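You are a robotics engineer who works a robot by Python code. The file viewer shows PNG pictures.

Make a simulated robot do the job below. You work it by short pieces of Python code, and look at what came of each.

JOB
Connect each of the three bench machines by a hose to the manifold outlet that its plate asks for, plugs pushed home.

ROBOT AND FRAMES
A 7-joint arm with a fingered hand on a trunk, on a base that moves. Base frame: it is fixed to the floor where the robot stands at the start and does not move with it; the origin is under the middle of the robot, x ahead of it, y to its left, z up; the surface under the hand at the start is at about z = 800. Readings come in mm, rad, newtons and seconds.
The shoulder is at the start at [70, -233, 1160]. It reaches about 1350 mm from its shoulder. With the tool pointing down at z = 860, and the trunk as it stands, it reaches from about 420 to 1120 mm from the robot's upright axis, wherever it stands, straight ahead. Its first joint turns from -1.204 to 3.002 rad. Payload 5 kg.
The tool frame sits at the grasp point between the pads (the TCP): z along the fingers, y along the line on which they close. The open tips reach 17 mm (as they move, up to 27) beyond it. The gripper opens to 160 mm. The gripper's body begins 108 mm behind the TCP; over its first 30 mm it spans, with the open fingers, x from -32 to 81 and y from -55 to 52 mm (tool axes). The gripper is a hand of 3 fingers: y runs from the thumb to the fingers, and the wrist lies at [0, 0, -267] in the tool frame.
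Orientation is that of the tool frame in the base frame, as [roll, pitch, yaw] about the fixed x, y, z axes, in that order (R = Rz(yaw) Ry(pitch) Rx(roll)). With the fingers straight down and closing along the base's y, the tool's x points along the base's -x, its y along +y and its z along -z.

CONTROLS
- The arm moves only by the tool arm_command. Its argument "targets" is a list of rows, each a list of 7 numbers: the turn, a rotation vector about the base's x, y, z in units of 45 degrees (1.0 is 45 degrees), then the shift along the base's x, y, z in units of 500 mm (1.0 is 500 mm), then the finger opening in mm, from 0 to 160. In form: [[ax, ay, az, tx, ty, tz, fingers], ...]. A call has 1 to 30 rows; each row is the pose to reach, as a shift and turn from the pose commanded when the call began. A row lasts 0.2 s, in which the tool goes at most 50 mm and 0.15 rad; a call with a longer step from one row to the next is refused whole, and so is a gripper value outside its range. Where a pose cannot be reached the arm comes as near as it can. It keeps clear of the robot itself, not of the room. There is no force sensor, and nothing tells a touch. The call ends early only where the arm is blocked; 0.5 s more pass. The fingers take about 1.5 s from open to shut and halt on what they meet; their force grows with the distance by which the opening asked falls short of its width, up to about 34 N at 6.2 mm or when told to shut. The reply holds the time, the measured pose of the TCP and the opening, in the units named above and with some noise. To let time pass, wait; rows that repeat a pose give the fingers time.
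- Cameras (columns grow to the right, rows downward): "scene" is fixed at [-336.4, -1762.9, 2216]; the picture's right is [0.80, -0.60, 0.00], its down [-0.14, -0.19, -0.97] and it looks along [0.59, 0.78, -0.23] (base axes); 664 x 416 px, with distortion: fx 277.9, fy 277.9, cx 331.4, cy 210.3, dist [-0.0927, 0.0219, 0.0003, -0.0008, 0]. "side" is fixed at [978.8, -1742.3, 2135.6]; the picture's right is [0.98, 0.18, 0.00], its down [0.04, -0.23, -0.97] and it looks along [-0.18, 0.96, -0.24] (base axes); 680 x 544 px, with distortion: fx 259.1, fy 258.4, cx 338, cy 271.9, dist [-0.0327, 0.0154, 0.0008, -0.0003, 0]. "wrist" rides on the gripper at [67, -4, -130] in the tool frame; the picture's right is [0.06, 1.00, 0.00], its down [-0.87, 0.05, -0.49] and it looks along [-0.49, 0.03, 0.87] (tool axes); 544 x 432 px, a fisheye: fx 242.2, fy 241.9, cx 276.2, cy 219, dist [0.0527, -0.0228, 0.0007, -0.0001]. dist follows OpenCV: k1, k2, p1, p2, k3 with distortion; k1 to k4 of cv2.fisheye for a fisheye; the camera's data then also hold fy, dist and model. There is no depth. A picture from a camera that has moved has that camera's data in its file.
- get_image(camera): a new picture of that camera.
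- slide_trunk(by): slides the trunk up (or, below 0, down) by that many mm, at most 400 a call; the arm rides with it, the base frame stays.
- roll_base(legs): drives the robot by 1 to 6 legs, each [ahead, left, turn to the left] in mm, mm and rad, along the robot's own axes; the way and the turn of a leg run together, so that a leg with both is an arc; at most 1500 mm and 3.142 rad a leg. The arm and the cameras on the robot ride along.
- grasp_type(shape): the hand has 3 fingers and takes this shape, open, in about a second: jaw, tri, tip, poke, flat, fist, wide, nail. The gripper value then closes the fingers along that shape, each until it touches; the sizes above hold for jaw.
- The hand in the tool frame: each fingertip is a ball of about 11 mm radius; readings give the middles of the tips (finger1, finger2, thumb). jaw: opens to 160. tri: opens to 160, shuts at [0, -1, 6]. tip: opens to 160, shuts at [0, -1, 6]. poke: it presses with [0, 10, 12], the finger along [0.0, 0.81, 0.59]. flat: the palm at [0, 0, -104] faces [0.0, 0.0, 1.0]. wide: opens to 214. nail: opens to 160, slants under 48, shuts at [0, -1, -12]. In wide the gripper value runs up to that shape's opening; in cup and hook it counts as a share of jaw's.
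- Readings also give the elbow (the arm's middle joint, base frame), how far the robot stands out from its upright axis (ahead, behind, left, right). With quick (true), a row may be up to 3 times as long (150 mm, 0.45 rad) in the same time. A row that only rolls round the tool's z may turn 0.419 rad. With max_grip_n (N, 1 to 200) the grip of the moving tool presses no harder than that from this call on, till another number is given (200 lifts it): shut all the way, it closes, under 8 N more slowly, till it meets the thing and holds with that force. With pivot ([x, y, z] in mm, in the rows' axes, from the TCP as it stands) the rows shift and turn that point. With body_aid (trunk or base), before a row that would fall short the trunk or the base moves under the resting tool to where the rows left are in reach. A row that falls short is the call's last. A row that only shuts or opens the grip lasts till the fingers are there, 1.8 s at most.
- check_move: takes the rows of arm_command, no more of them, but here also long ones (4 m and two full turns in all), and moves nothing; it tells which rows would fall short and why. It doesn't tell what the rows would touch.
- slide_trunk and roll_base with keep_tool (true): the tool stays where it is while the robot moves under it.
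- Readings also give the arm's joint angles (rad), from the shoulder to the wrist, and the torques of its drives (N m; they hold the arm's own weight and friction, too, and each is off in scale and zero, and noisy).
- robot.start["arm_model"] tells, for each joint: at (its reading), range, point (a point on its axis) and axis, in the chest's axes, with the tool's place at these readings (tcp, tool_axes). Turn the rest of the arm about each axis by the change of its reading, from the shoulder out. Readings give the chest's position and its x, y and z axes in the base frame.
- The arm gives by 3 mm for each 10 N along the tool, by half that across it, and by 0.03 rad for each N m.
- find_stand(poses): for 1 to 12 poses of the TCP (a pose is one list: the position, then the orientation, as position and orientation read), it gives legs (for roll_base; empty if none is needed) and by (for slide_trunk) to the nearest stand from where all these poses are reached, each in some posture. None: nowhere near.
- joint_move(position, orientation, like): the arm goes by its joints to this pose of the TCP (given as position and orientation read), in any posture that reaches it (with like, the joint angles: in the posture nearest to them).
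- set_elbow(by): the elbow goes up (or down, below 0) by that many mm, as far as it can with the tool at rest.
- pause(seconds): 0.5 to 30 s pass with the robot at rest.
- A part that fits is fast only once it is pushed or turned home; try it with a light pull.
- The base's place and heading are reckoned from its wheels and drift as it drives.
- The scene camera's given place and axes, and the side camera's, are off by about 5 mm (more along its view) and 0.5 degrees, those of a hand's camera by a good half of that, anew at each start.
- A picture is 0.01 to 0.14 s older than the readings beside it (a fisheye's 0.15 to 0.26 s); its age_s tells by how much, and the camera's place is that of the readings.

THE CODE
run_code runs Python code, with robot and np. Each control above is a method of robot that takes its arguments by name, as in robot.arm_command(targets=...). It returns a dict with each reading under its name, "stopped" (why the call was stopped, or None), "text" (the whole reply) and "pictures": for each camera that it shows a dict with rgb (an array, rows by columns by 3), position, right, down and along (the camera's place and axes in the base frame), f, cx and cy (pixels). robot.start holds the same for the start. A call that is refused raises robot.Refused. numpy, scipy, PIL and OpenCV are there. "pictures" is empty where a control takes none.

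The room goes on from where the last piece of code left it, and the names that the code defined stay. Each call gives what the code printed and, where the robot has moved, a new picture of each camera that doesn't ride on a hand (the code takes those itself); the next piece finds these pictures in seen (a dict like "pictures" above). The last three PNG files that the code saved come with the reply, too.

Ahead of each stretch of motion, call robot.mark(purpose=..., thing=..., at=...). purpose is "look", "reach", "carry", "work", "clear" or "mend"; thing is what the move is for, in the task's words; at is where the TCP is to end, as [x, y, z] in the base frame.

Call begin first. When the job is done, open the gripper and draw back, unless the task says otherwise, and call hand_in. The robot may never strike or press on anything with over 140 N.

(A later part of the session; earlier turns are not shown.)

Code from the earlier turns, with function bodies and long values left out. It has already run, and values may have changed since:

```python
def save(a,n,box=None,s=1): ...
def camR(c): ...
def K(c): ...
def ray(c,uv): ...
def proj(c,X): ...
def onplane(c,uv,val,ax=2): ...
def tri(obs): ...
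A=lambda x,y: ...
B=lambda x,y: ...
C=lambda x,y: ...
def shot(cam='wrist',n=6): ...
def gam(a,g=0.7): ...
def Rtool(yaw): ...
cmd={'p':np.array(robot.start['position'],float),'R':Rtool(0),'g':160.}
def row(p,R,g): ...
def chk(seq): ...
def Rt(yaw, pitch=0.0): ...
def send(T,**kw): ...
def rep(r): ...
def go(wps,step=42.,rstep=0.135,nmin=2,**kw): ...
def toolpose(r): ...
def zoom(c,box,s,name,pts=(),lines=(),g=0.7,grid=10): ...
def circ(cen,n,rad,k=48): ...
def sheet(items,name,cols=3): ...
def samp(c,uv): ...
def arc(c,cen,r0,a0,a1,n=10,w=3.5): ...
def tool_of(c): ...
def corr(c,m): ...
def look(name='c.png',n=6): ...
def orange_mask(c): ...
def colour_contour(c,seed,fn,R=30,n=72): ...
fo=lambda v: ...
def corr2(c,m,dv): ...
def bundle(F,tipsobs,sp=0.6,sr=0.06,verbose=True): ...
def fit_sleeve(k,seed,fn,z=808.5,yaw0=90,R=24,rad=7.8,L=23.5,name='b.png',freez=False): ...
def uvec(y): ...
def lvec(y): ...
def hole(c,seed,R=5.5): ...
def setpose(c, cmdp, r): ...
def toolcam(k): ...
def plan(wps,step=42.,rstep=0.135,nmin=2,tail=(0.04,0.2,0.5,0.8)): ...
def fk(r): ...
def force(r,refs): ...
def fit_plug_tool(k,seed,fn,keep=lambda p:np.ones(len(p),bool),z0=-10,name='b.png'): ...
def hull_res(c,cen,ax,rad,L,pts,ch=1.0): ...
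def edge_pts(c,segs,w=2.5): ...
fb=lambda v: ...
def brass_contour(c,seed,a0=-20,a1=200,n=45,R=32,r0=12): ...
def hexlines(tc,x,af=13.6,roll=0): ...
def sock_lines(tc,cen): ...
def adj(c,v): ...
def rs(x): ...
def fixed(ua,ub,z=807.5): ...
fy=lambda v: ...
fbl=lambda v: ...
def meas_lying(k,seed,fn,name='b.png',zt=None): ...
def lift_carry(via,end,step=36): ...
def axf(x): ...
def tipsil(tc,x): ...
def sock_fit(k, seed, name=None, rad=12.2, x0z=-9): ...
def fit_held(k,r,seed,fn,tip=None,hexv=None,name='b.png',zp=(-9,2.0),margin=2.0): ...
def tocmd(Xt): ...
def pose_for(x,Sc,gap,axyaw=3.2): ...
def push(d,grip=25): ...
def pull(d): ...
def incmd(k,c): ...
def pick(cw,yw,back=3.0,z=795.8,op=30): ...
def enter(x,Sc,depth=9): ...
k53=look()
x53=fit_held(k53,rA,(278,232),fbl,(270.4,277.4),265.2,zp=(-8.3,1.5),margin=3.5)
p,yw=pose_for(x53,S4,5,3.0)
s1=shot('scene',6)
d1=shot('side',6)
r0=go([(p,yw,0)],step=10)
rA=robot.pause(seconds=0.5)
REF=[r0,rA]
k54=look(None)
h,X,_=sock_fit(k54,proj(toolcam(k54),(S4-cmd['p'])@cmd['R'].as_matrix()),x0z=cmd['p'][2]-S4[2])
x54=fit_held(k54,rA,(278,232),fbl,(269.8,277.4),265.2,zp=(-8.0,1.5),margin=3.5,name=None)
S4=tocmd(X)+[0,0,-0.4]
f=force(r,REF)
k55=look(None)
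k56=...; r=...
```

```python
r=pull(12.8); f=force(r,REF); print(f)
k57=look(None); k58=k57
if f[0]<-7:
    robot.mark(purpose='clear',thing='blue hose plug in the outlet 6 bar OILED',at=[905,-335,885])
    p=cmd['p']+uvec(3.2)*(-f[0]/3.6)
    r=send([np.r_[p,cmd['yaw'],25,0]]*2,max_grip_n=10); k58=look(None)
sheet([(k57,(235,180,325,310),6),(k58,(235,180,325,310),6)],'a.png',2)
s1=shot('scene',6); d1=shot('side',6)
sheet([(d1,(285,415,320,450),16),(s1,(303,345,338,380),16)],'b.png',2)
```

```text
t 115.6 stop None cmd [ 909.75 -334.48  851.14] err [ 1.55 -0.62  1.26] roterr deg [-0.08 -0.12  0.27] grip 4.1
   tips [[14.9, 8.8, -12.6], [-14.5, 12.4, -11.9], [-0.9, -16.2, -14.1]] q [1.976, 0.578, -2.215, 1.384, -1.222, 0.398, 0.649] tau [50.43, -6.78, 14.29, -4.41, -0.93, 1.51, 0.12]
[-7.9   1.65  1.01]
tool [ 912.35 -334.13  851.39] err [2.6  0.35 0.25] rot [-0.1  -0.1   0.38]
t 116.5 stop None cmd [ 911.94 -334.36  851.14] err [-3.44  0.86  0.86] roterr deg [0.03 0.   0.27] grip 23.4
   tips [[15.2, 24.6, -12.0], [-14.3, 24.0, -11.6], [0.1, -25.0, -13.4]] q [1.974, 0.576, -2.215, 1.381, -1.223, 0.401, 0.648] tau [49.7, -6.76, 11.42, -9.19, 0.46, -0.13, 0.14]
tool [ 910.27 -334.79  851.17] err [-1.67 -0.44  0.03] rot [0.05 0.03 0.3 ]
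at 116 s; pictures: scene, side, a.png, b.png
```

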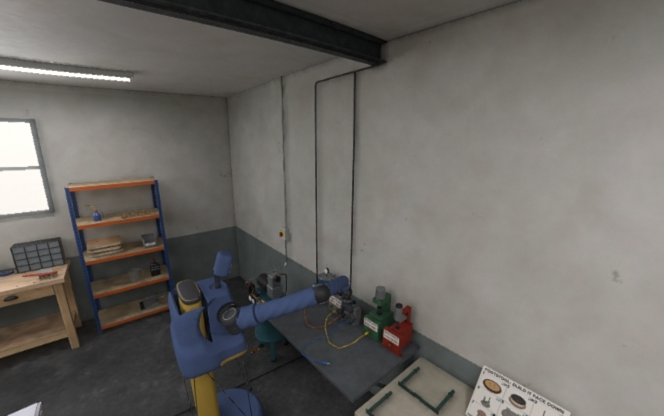

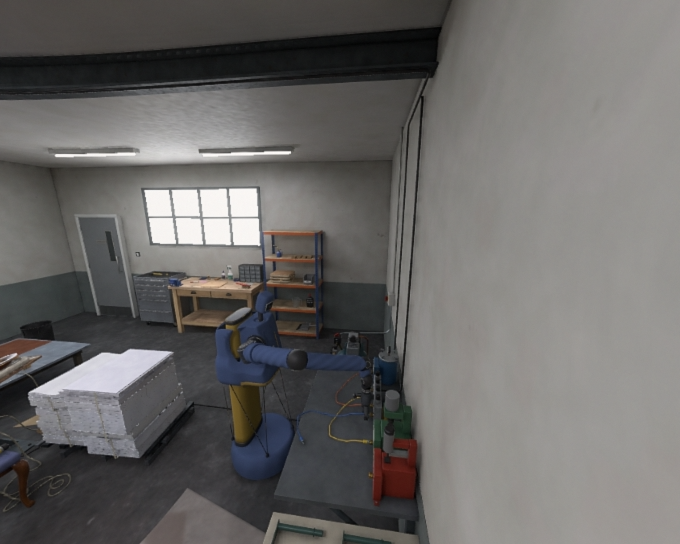

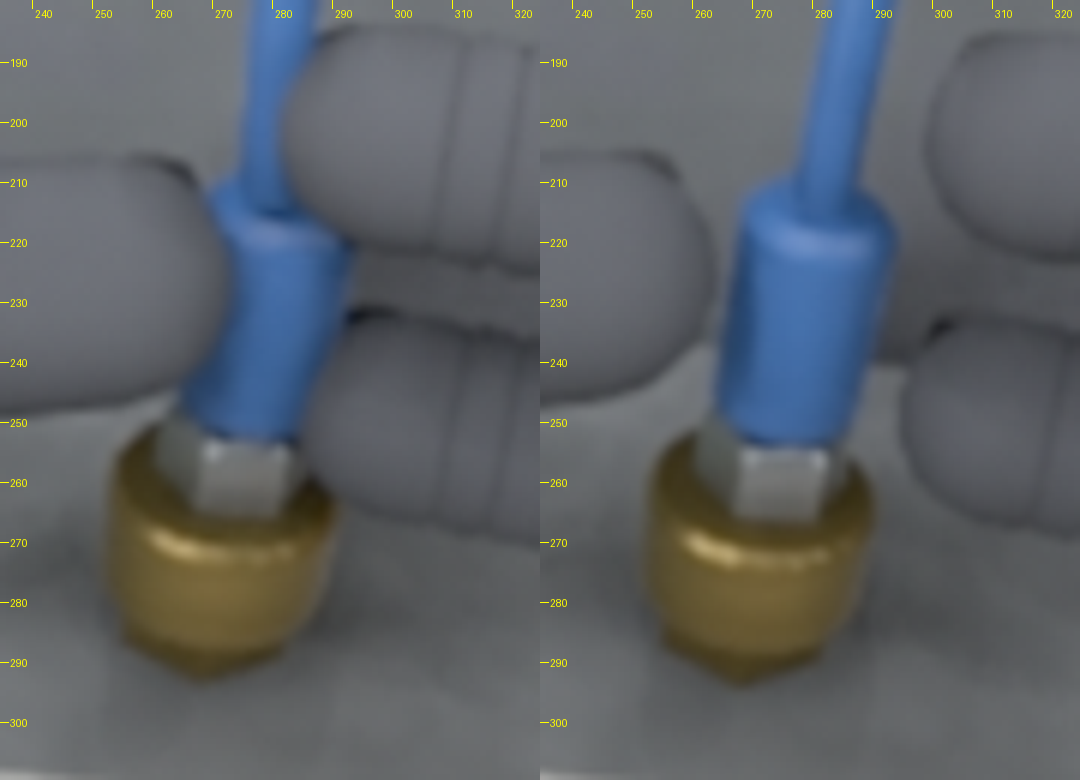

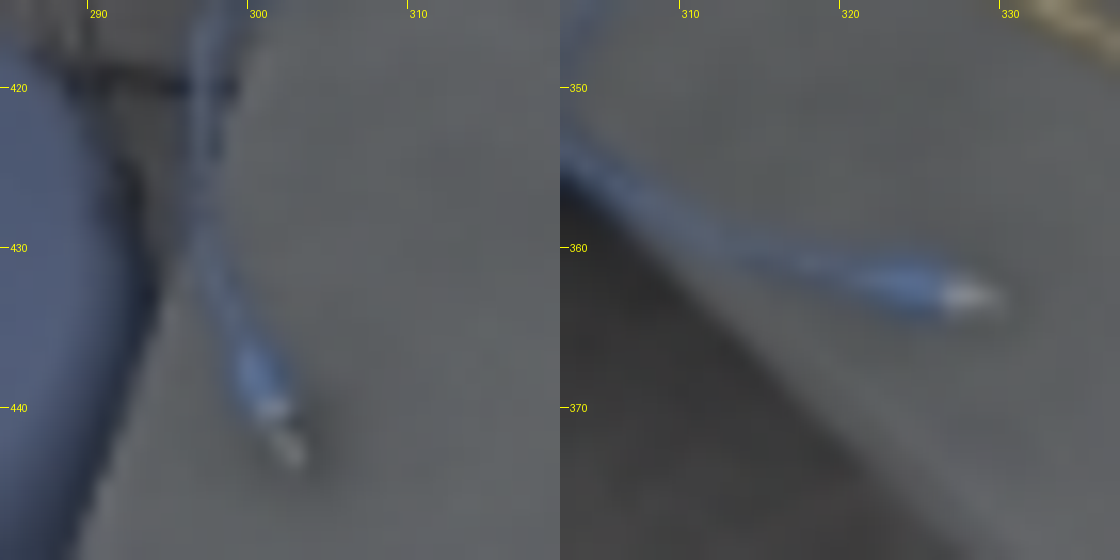

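```python
a,e=fixed((324.3,362.4),(300.8,438.3)); b,e2=fixed((329.6,363.3),(303.1,443.5)); print(a,e,b,e2)
a=a+[2,-6,0]; b=b+[2,-6,0]
yb=np.degrees(np.arctan2(*(b-a)[[1,0]])); print(yb)
hv=a-uvec(yb)*3; hv[2]=828
print(robot.check_move(targets=[row(hv,Rt(yb),30),row(hv-[0,0,32],Rt(yb),30),row((915,-735,850),Rt(9),30),row((945,-733,850),Rt(9),30)])['text'])
robot.mark(purpose='reach',thing='free plug of the blue hose',at=[float(hv[0]),float(hv[1]),799.])
p0=cmd['p'].copy()
r=go([(p0+[-8,0,30],cmd['yaw'],26),(p0+[-75,-25,55],0,28),(hv+[40,18,34],yb+7,30),(hv,yb,30)],step=44)
free_r=r
k59=look()
```

```text
[ 545.12 -540.09  807.5 ] [ 0.1 -0.1 -0.1 -0. ] [ 568.59 -570.18  807.5 ] [ 0.3  0.1 -0.1 -0.3]
-52.03612445629716
every row is in reach
fingertips at the last pose, as now bent (base frame): [[924.0, -711.0, 863.0], [954.0, -706.0, 863.0], [947.0, -757.0, 864.0]]
t 119.6 stop None cmd [ 545.27 -543.72  828.  ] err [-2.57  0.92  1.5 ] roterr deg [ 0.18 -0.05 -0.14] grip 29.6
   tips [[15.4, 24.8, -12.5], [-15.2, 25.2, -11.8], [-0.3, -26.3, -13.2]] q [2.278, 1.375, -2.302, 2.14, -1.475, 0.084, 1.63] tau [21.66, -24.31, 13.99, -1.36, 0.15, -0.17, -0.09]
tool [ 543.37 -544.3   828.85] err [-1.9  -0.57  0.85] rot [-0.04 -0.02 -0.06]
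at 120 s; pictures: scene, side, c.png
```

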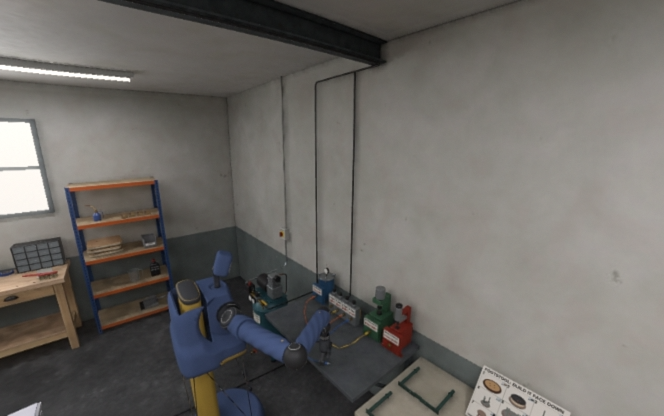

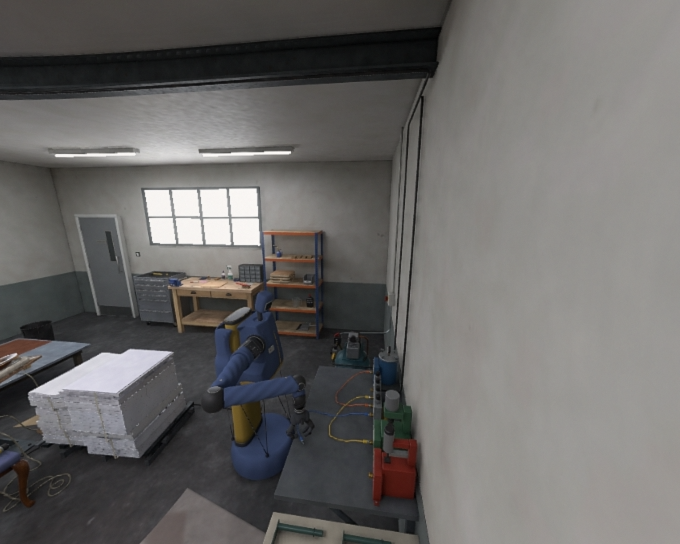

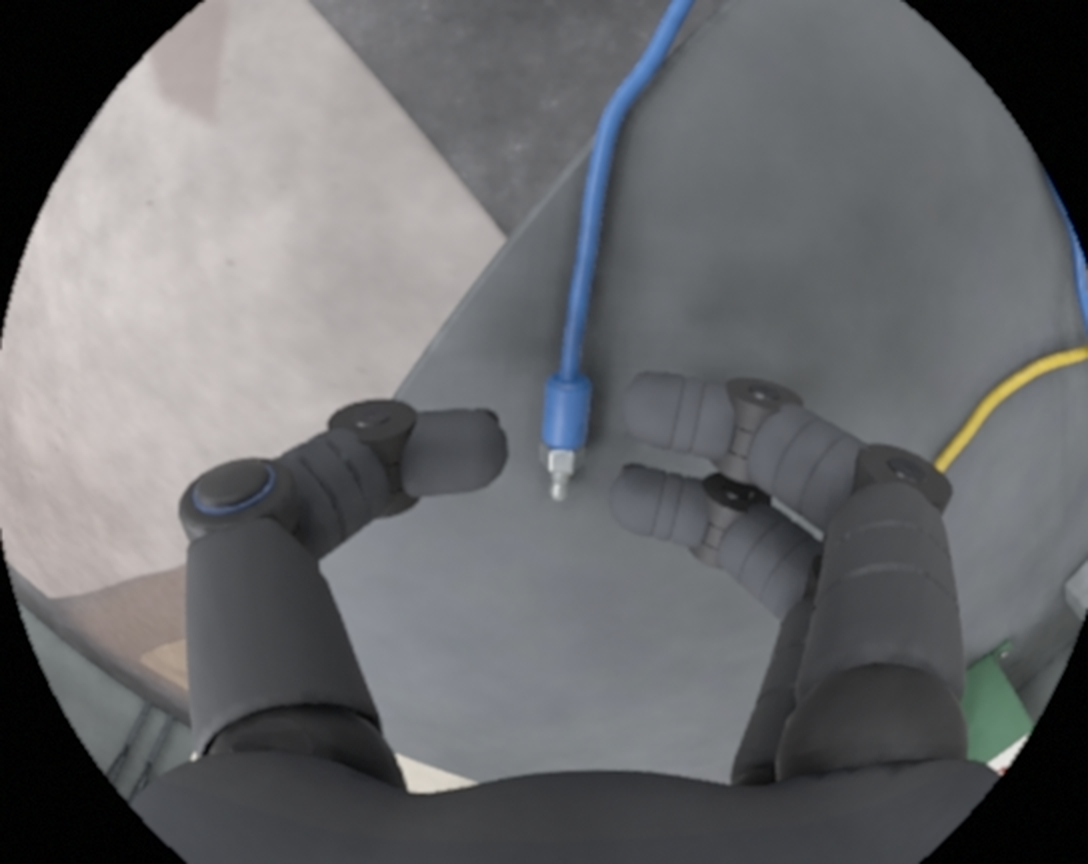

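```python
cw,yw=meas_lying(k59,(283,206),fbl)
assert abs(yw-cmd['yaw'])<10 and np.linalg.norm((cw-cmd['p'])[:2])<15
r=pick(cw,yw,back=3.0,op=28,z=795.5); print(force(r,[free_r]))
ok=7.5<r['grip_width']<14
SR=np.array([960.3,-731,858.7]); xn=np.array([-4.3,-2,-8.0,np.radians(-6),0])
pre,yp=pose_for(xn,SR,20,3.0); print(pre,yp,ok)
if ok:
    robot.mark(purpose='carry',thing='blue hose plug to the red machine',at=[float(v) for v in pre])
    r=lift_carry([((582,-582,846),-46,0),(pre-uvec(3)*70+[0,6,4],-2,0)],(pre,yp,0))
    rA=robot.pause(seconds=0.5); rep(rA)
k60=look()
zoom(k60,(220,180,350,335),7,'a.png')
```

```text
in tool [-2.64  0.93 20.7 ] dyaw -0.28254613833134745 r 7.559351916858759 L 24.18276300843587 res 0.10046755226772955 -> cmd frame [ 547.63 -545.23  807.3 ] -52.31867059462851
t 121.9 stop None cmd [ 546.83 -542.06  795.5 ] err [-1.43  1.16  2.7 ] roterr deg [-0.02 -0.06  0.32] grip 9.8
   tips [[15.2, 12.8, -11.9], [-15.4, 14.2, -11.5], [0.1, -19.3, -12.8]] q [2.265, 1.36, -2.363, 2.133, -1.407, 0.051, 1.63] tau [20.46, -21.58, 12.78, -0.64, 0.17, -0.13, -0.08]
[ 0.02  0.15 -3.59]
[ 898.32 -732.71  850.7 ] 9.0 True
t 126.7 stop None cmd [ 898.32 -732.71  850.7 ] err [-2.42  0.51  2.5 ] roterr deg [ 0.09  0.01 -0.2 ] grip 7.0
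   tips [[15.2, 10.5, -12.7], [-15.5, 13.2, -12.6], [0.1, -17.2, -14.1]] q [1.944, 0.766, -2.426, 0.864, -1.278, 0.576, -0.084] tau [47.97, -13.53, 8.2, -8.47, 0.41, -0.02, 0.14]
t 127.2 stop None cmd [ 898.32 -732.71  850.7 ] err [-2.42  0.31  2.2 ] roterr deg [ 0.07  0.13 -0.2 ] grip 7.0
   tips [[15.2, 10.5, -12.7], [-15.5, 13.2, -12.6], [0.1, -17.2, -14.1]] q [1.944, 0.764, -2.426, 0.862, -1.278, 0.578, -0.086] tau [48.83, -11.52, 7.22, -10.01, 0.35, -0.56, -0.04]
tool [ 895.5  -733.28  852.52] err [-2.82 -0.57  1.82] rot [ 0.09  0.09 -0.19]
at 127 s; pictures: scene, side, b.png, c.png, a.png
```

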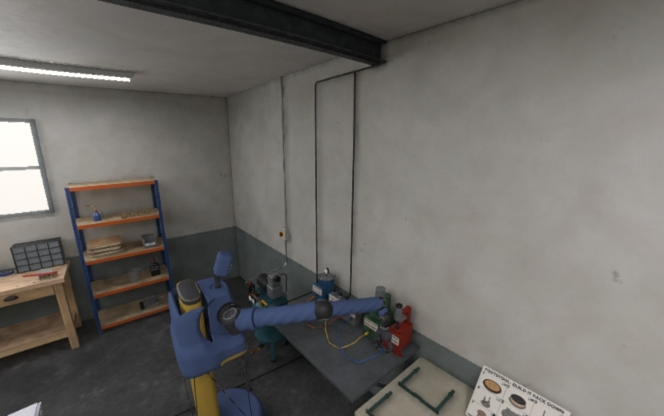

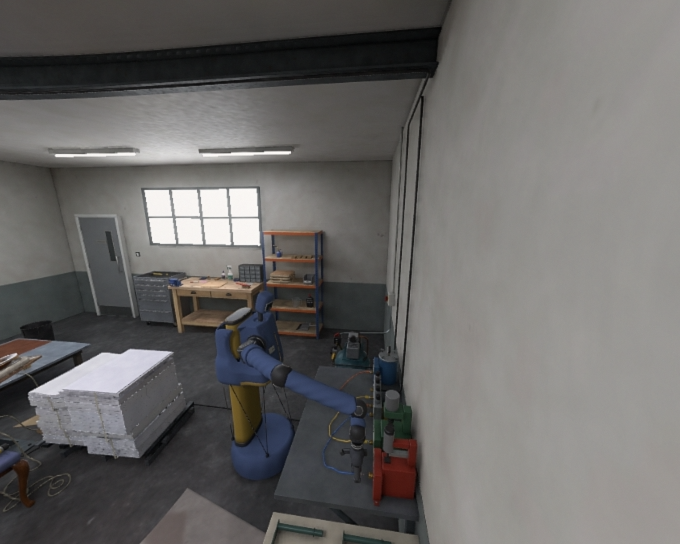

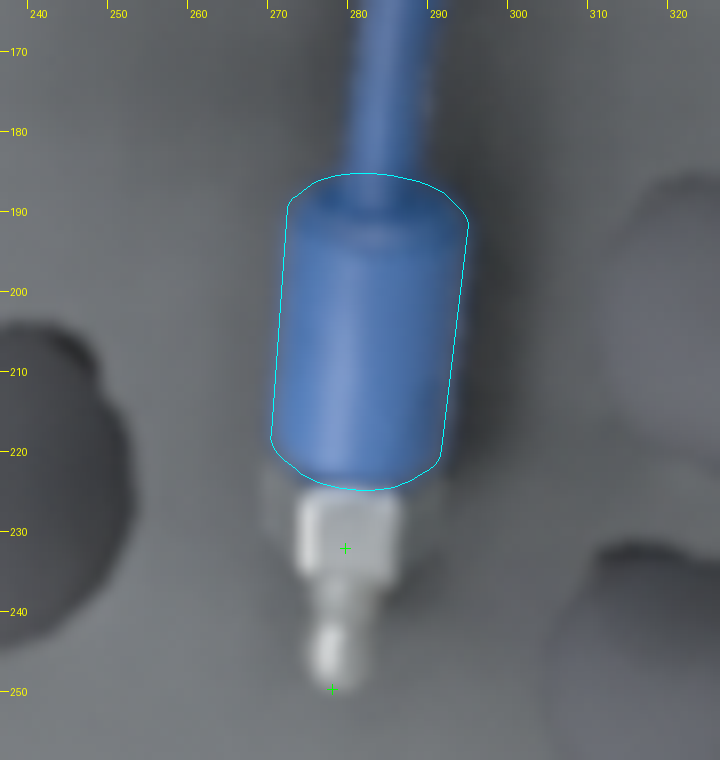

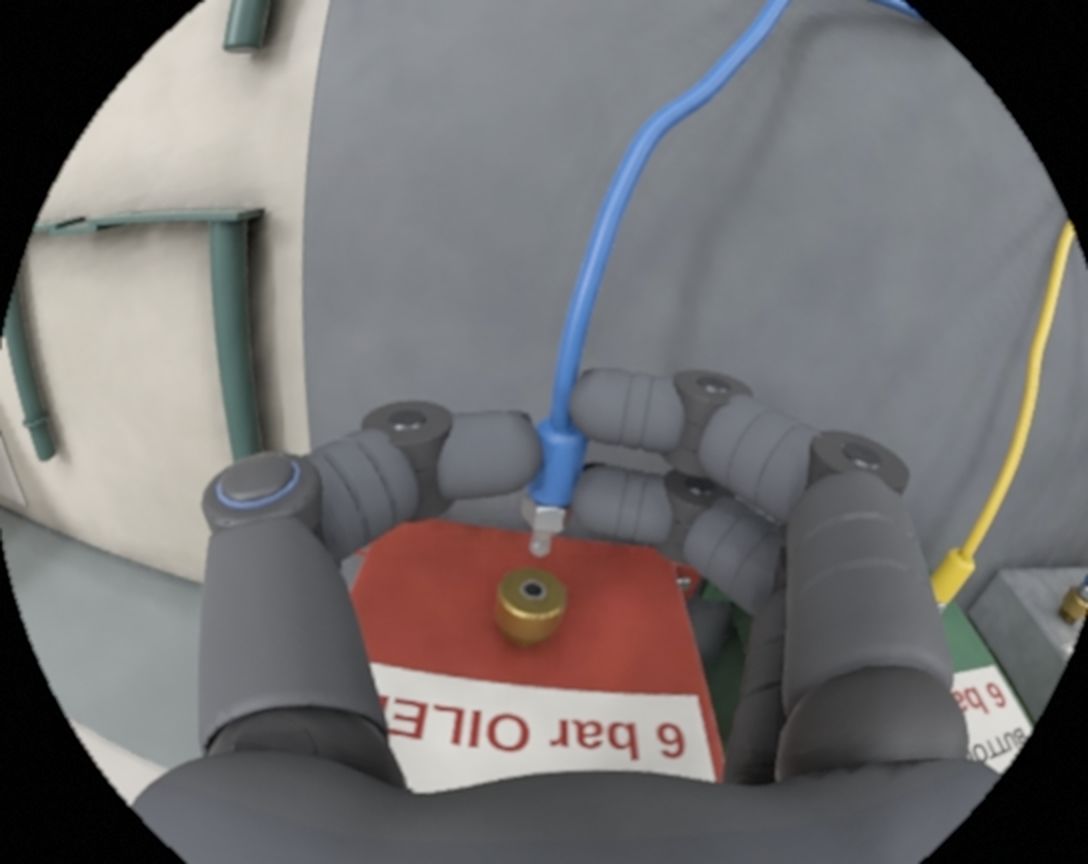

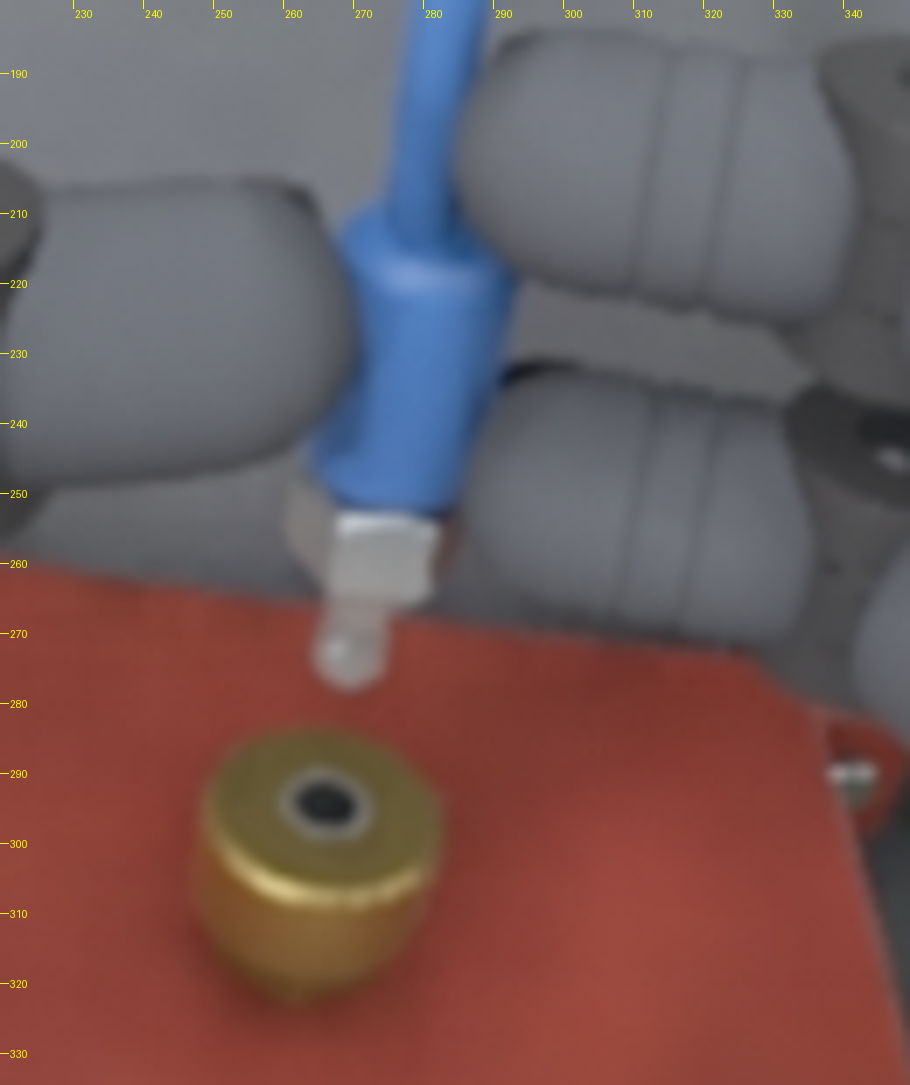

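```python
x60=fit_held(k60,rA,(278,232),fbl,(269.6,278.2),265.6,zp=(-8.3,1.5),margin=3.5)
h=hole(k60,(266,294.3)); X=onplane(toolcam(k60),h,cmd['p'][2]-858.0)
SR=tocmd(X); print(h,SR)
p,yw=pose_for(x60,SR,5,3.0); print(p-cmd['p'],yw)
assert abs(yw-cmd['yaw'])<3 and abs(p[2]-cmd['p'][2])<2.5
robot.mark(purpose='work',thing='blue hose plug into the red machine',at=[float(v) for v in p+uvec(3)*20])
r0=go([(p,yw,0)],step=10)
rA=robot.pause(seconds=0.5); REF=[r0,rA]
k61=look(None)
zoom(k61,(235,190,315,315),8,'a.png')
h=hole(k61,proj(toolcam(k61),(SR-cmd['p'])@cmd['R'].as_matrix())); X=onplane(toolcam(k61),h,cmd['p'][2]-SR[2]); print(h,X,tocmd(X))
```

```text
sleeve centre [-4.71 -2.08 -9.16] yaw -4.834851874383544 nose up -1.7092903001972646 tip [-42.06  -5.24  -8.05] res 0.32 [-0.22 -0.24  1.66]
[266.24 294.48] [ 959.55 -729.53  858.  ]
[13.86  2.38 -0.75] 7.834851874383544
t 128.3 stop None cmd [ 912.18 -730.33  849.95] err [-2.48  0.33  1.65] roterr deg [0.14 0.08 0.16] grip 7.0
   tips [[15.2, 10.5, -12.7], [-15.5, 13.2, -12.6], [0.1, -17.2, -14.1]] q [1.911, 0.724, -2.433, 0.785, -1.285, 0.618, -0.098] tau [51.94, -10.01, 7.47, -10.87, 0.37, -0.27, 0.13]
tool [ 911.28 -731.01  850.38] err [-0.9  -0.68  0.43] rot [0.18 0.14 0.17]
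[267.8 281. ] [-46.59  -5.98  -8.05] [ 959.15 -729.9   858.  ]
at 129 s; pictures: scene, side, b.png, a.png
```

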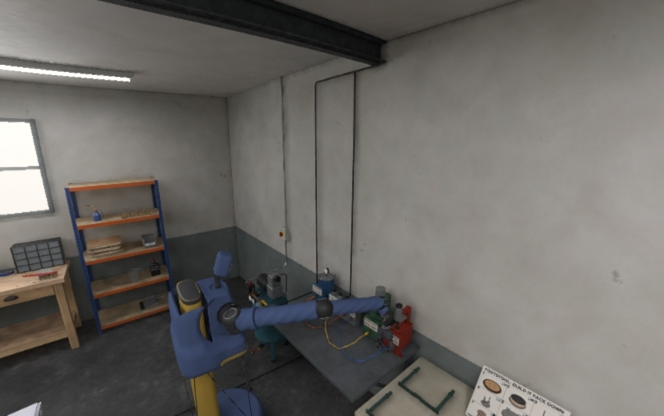

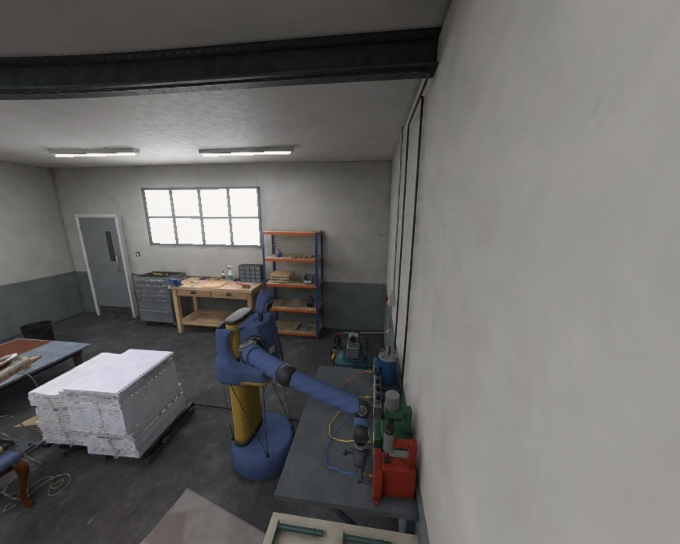

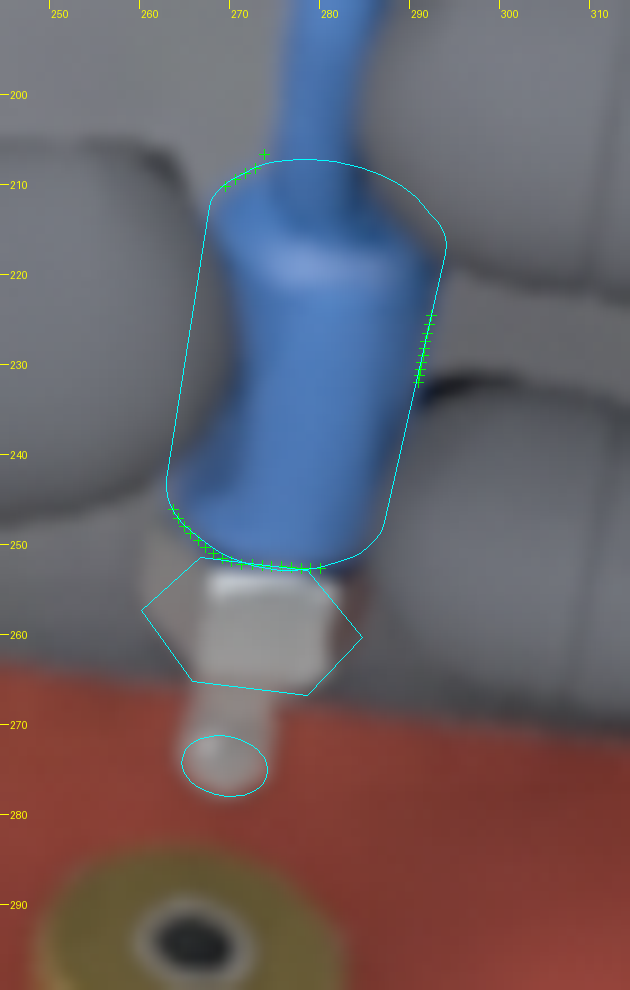

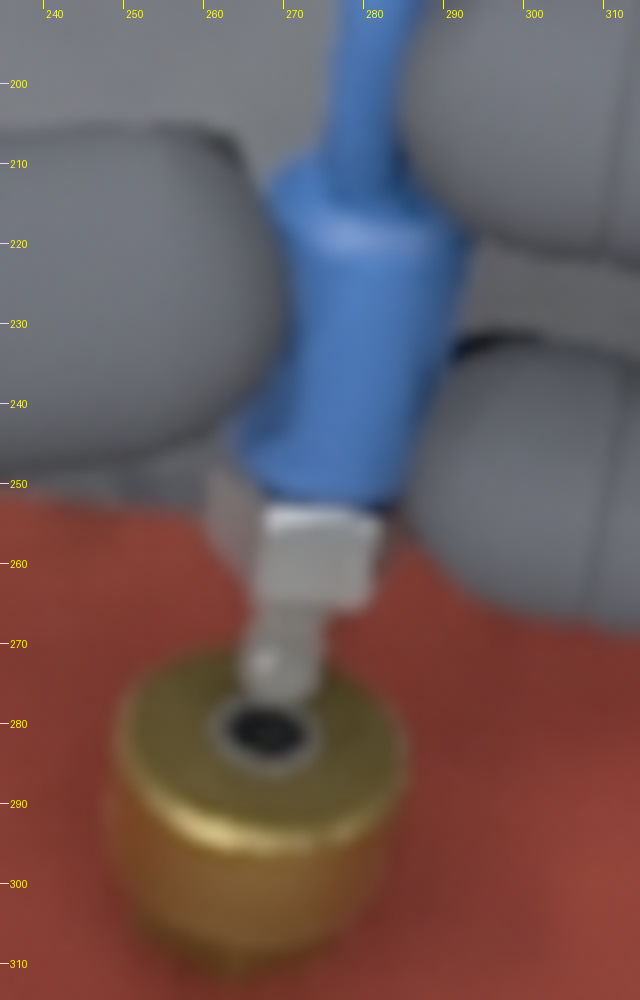

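```python
SR=tocmd(X)+[0,0,0.3]
r=enter(x60,SR); f=force(r,REF); print(f)
k62=look(None); k63=k62
if f[0]<8 and r['position'][0]-cmd['p'][0]>-5.5:
    r=push(15.5); print(force(r,REF)); k63=look(None)
sheet([(k62,(235,180,325,310),6),(k63,(235,180,325,310),6)],'a.png',2)
```

```text
t 130.3 stop None cmd [ 925.76 -729.96  850.25] err [-3.16 -0.34  0.95] roterr deg [0.14 0.08 0.16] grip 6.6
   tips [[15.0, 10.6, -10.7], [-15.5, 13.2, -12.6], [0.1, -17.2, -14.1]] q [1.881, 0.684, -2.449, 0.709, -1.288, 0.663, -0.126] tau [53.07, -11.06, 7.95, -11.73, 1.76, -0.31, 0.25]
[ 4.77 -0.77  0.04]
tool [ 924.56 -730.92  851.3 ] err [-1.19 -0.96  1.04] rot [0.25 0.05 0.19]
t 131.7 stop None cmd [ 941.23 -729.09  850.25] err [-9.93 -1.51  1.85] roterr deg [ 0.07 -0.22  0.22] grip 3.9
   tips [[15.0, 10.6, -10.7], [-15.0, 14.7, -11.2], [-0.3, -14.7, -14.3]] q [1.857, 0.644, -2.496, 0.644, -1.265, 0.726, -0.134] tau [63.51, -23.11, 14.38, -18.88, 11.62, -1.15, 0.5]
[39.11 -4.71  0.63]
tool [ 933.13 -732.31  851.98] err [-8.1  -3.21  1.72] rot [ 0.17 -0.29  0.27]
at 132 s; pictures: scene, side, a.png
```

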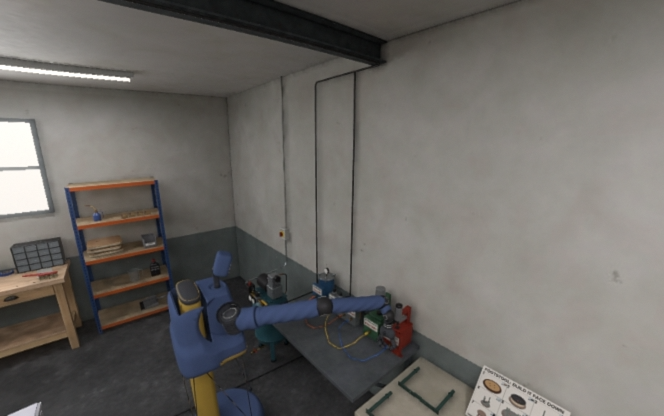

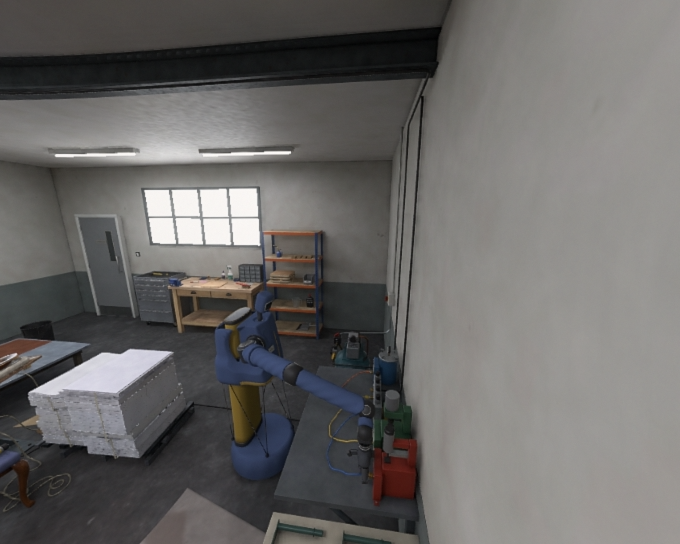

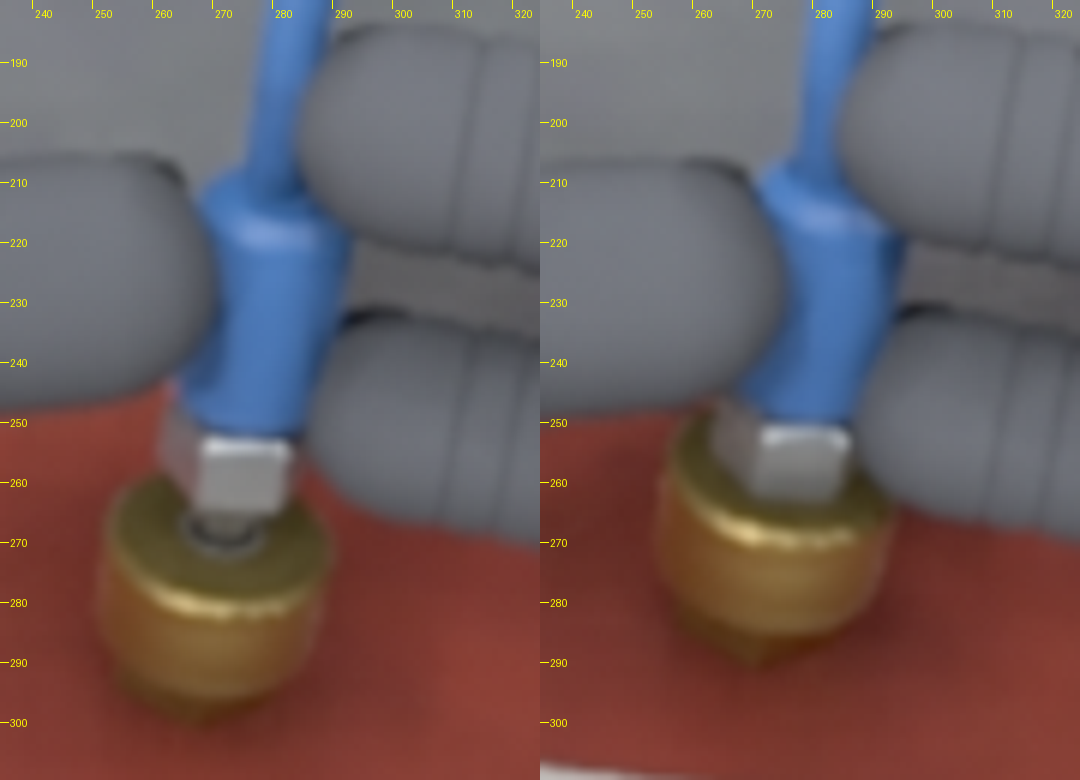

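```python
r=pull(12.0); f=force(r,REF); print(f)
k64=look(None); k65=k64
if f[0]<-7:
    robot.mark(purpose='clear',thing='blue hose plug in the red machine',at=[790,-560,960])
    p=cmd['p']+uvec(3.2)*(-f[0]/4.2)
    r=send([np.r_[p,cmd['yaw'],30,0]]*2,max_grip_n=10); k65=look(None)
sheet([(k64,(235,180,325,310),6),(k65,(235,180,325,310),6)],'a.png',2)
```

```text
t 133.0 stop None cmd [ 929.25 -729.76  850.25] err [1.15 0.36 1.45] roterr deg [0.37 0.05 0.22] grip 3.8
   tips [[14.3, 10.2, -10.6], [-15.3, 13.2, -10.2], [-0.3, -14.7, -14.3]] q [1.878, 0.665, -2.485, 0.688, -1.267, 0.702, -0.119] tau [48.07, -8.14, 4.11, -11.42, -1.6, 0.21, 0.0]
[-6.6   0.82 -0.74]
tool [ 929.93 -731.18  851.08] err [ 0.68 -1.42  0.82] rot [ 0.24 -0.02  0.16]
at 133 s; pictures: scene, side, a.png
```

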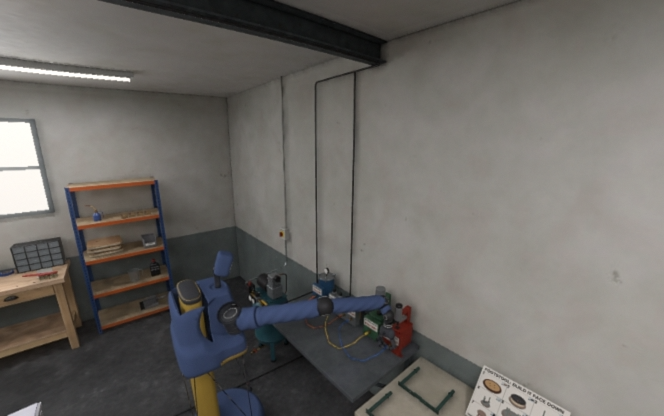

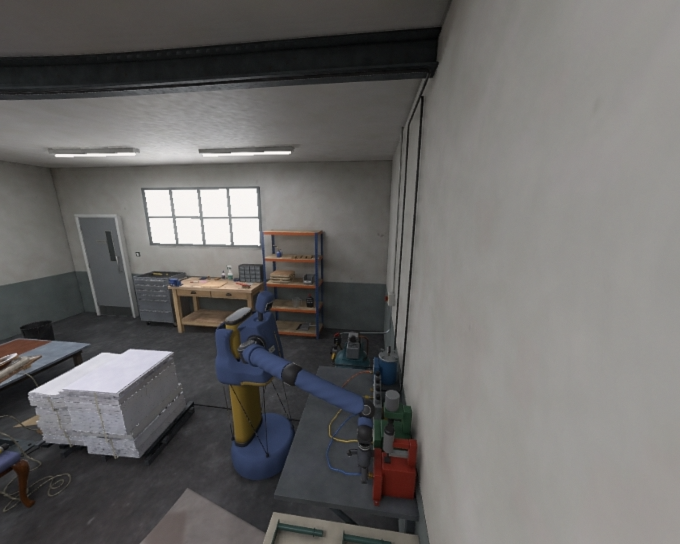

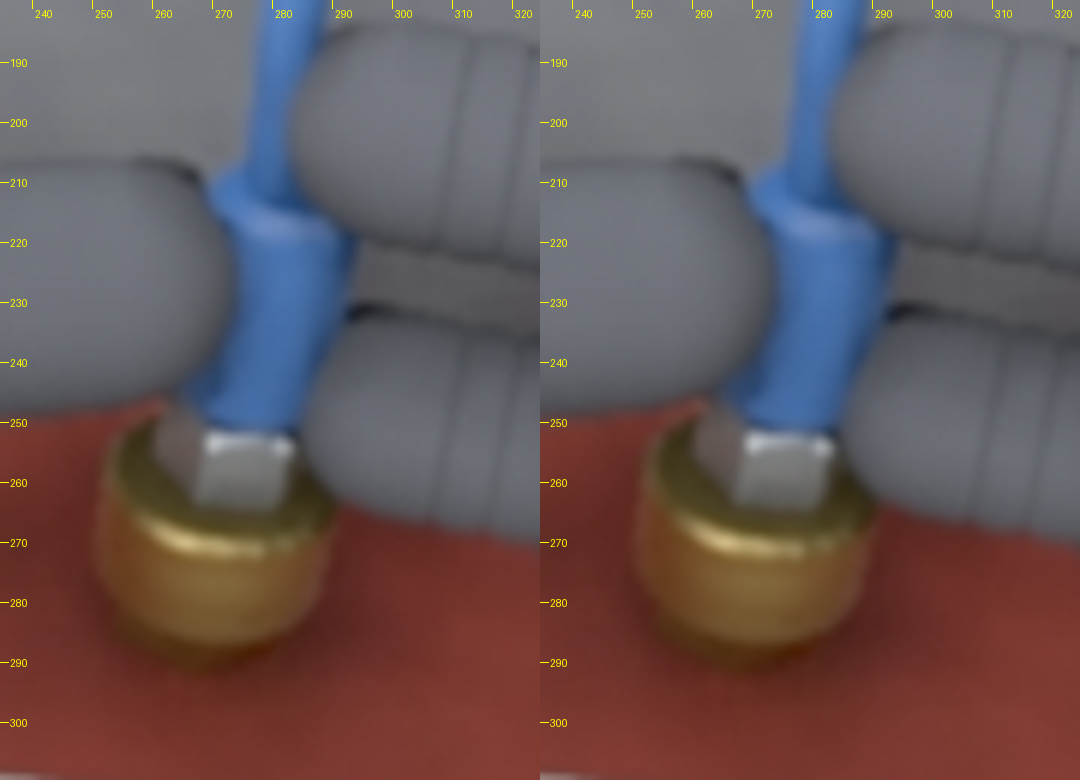

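```python
p=cmd['p']-uvec(3.2)*1.6
r=send([np.r_[p,cmd['yaw'],0,0]]*2); f=force(r,REF); print(f)
k64=look(None); k65=k64
if f[0]<-8:
    robot.mark(purpose='clear',thing='blue hose plug in the red machine',at=[720,-330,975])
    p=cmd['p']+uvec(3.2)*(-f[0]/4.2)
    r=send([np.r_[p,cmd['yaw'],30,0]]*2,max_grip_n=10); k65=look(None)
    p0=cmd['p'].copy()
    r=go([(p0+[-8,0,30],cmd['yaw'],32),(p0+[-85,60,85],6,70),((720,-330,975),3,160)],step=44,max_grip_n=200)
    r=robot.pause(seconds=0.5); rep(r)
    k66=look(None,n=8)
    save(gam(k66['rgbf'])[::-1,::-1],'c.png',None,2.5)
sheet([(k64,(235,180,325,310),6),(k65,(235,180,325,310),6)],'a.png',2)
d1=shot('side',6); zoom(d1,(285,350,425,505),7,'b.png')
```

```text
t 133.7 stop None cmd [ 927.65 -729.85  850.25] err [2.25 0.55 1.75] roterr deg [0.36 0.17 0.33] grip 3.5
   tips [[14.9, 8.2, -10.8], [-15.3, 13.2, -10.2], [-0.3, -14.7, -14.3]] q [1.88, 0.667, -2.485, 0.691, -1.269, 0.702, -0.12] tau [47.49, -4.63, 1.51, -9.59, -3.17, 0.15, 0.08]
[-12.15   0.44  -0.64]
tool [ 930.39 -729.59  852.3 ] err [2.74 0.26 2.05] rot [0.18 0.03 0.27]
t 134.6 stop None cmd [ 930.54 -729.69  850.25] err [-1.54 -1.41  1.85] roterr deg [0.36 0.17 0.11] grip 26.9
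   tips [[15.0, 26.6, -11.9], [-14.8, 26.1, -12.2], [0.0, -28.1, -11.8]] q [1.876, 0.663, -2.485, 0.684, -1.271, 0.703, -0.12] tau [52.63, -9.93, 5.18, -12.67, 0.34, -0.01, 0.03]
tool [ 929.17 -729.94  852.91] err [-1.37 -0.25  2.66] rot [0.24 0.04 0.28]
t 138.8 stop None cmd [ 720. -330.  975.] err [-1.4 -0.2  0.9] roterr deg [-0.09  0.05  0.01] grip 159.8
   tips [[15.3, 90.0, 6.7], [-14.6, 90.0, 6.1], [-0.7, -91.8, 5.1]] q [2.274, 0.799, -2.192, 1.913, -1.337, 0.408, 0.958] tau [38.96, -13.3, 14.25, -8.99, 0.28, -0.34, -0.06]
t 139.3 stop None cmd [ 720. -330.  975.] err [-1.5 -0.3  1. ] roterr deg [-0.09  0.05  0.01] grip 159.8
   tips [[15.3, 90.0, 6.7], [-14.6, 90.0, 6.1], [-0.7, -91.8, 5.1]] q [2.274, 0.799, -2.192, 1.915, -1.337, 0.408, 0.958] tau [37.56, -11.58, 14.74, -7.97, 0.58, -0.44, 0.16]
tool [ 717.72 -331.55  975.5 ] err [-2.28 -1.55  0.5 ] rot [-0.12  0.07  0.1 ]
at 139 s; pictures: scene, side, c.png, a.png, b.png
```

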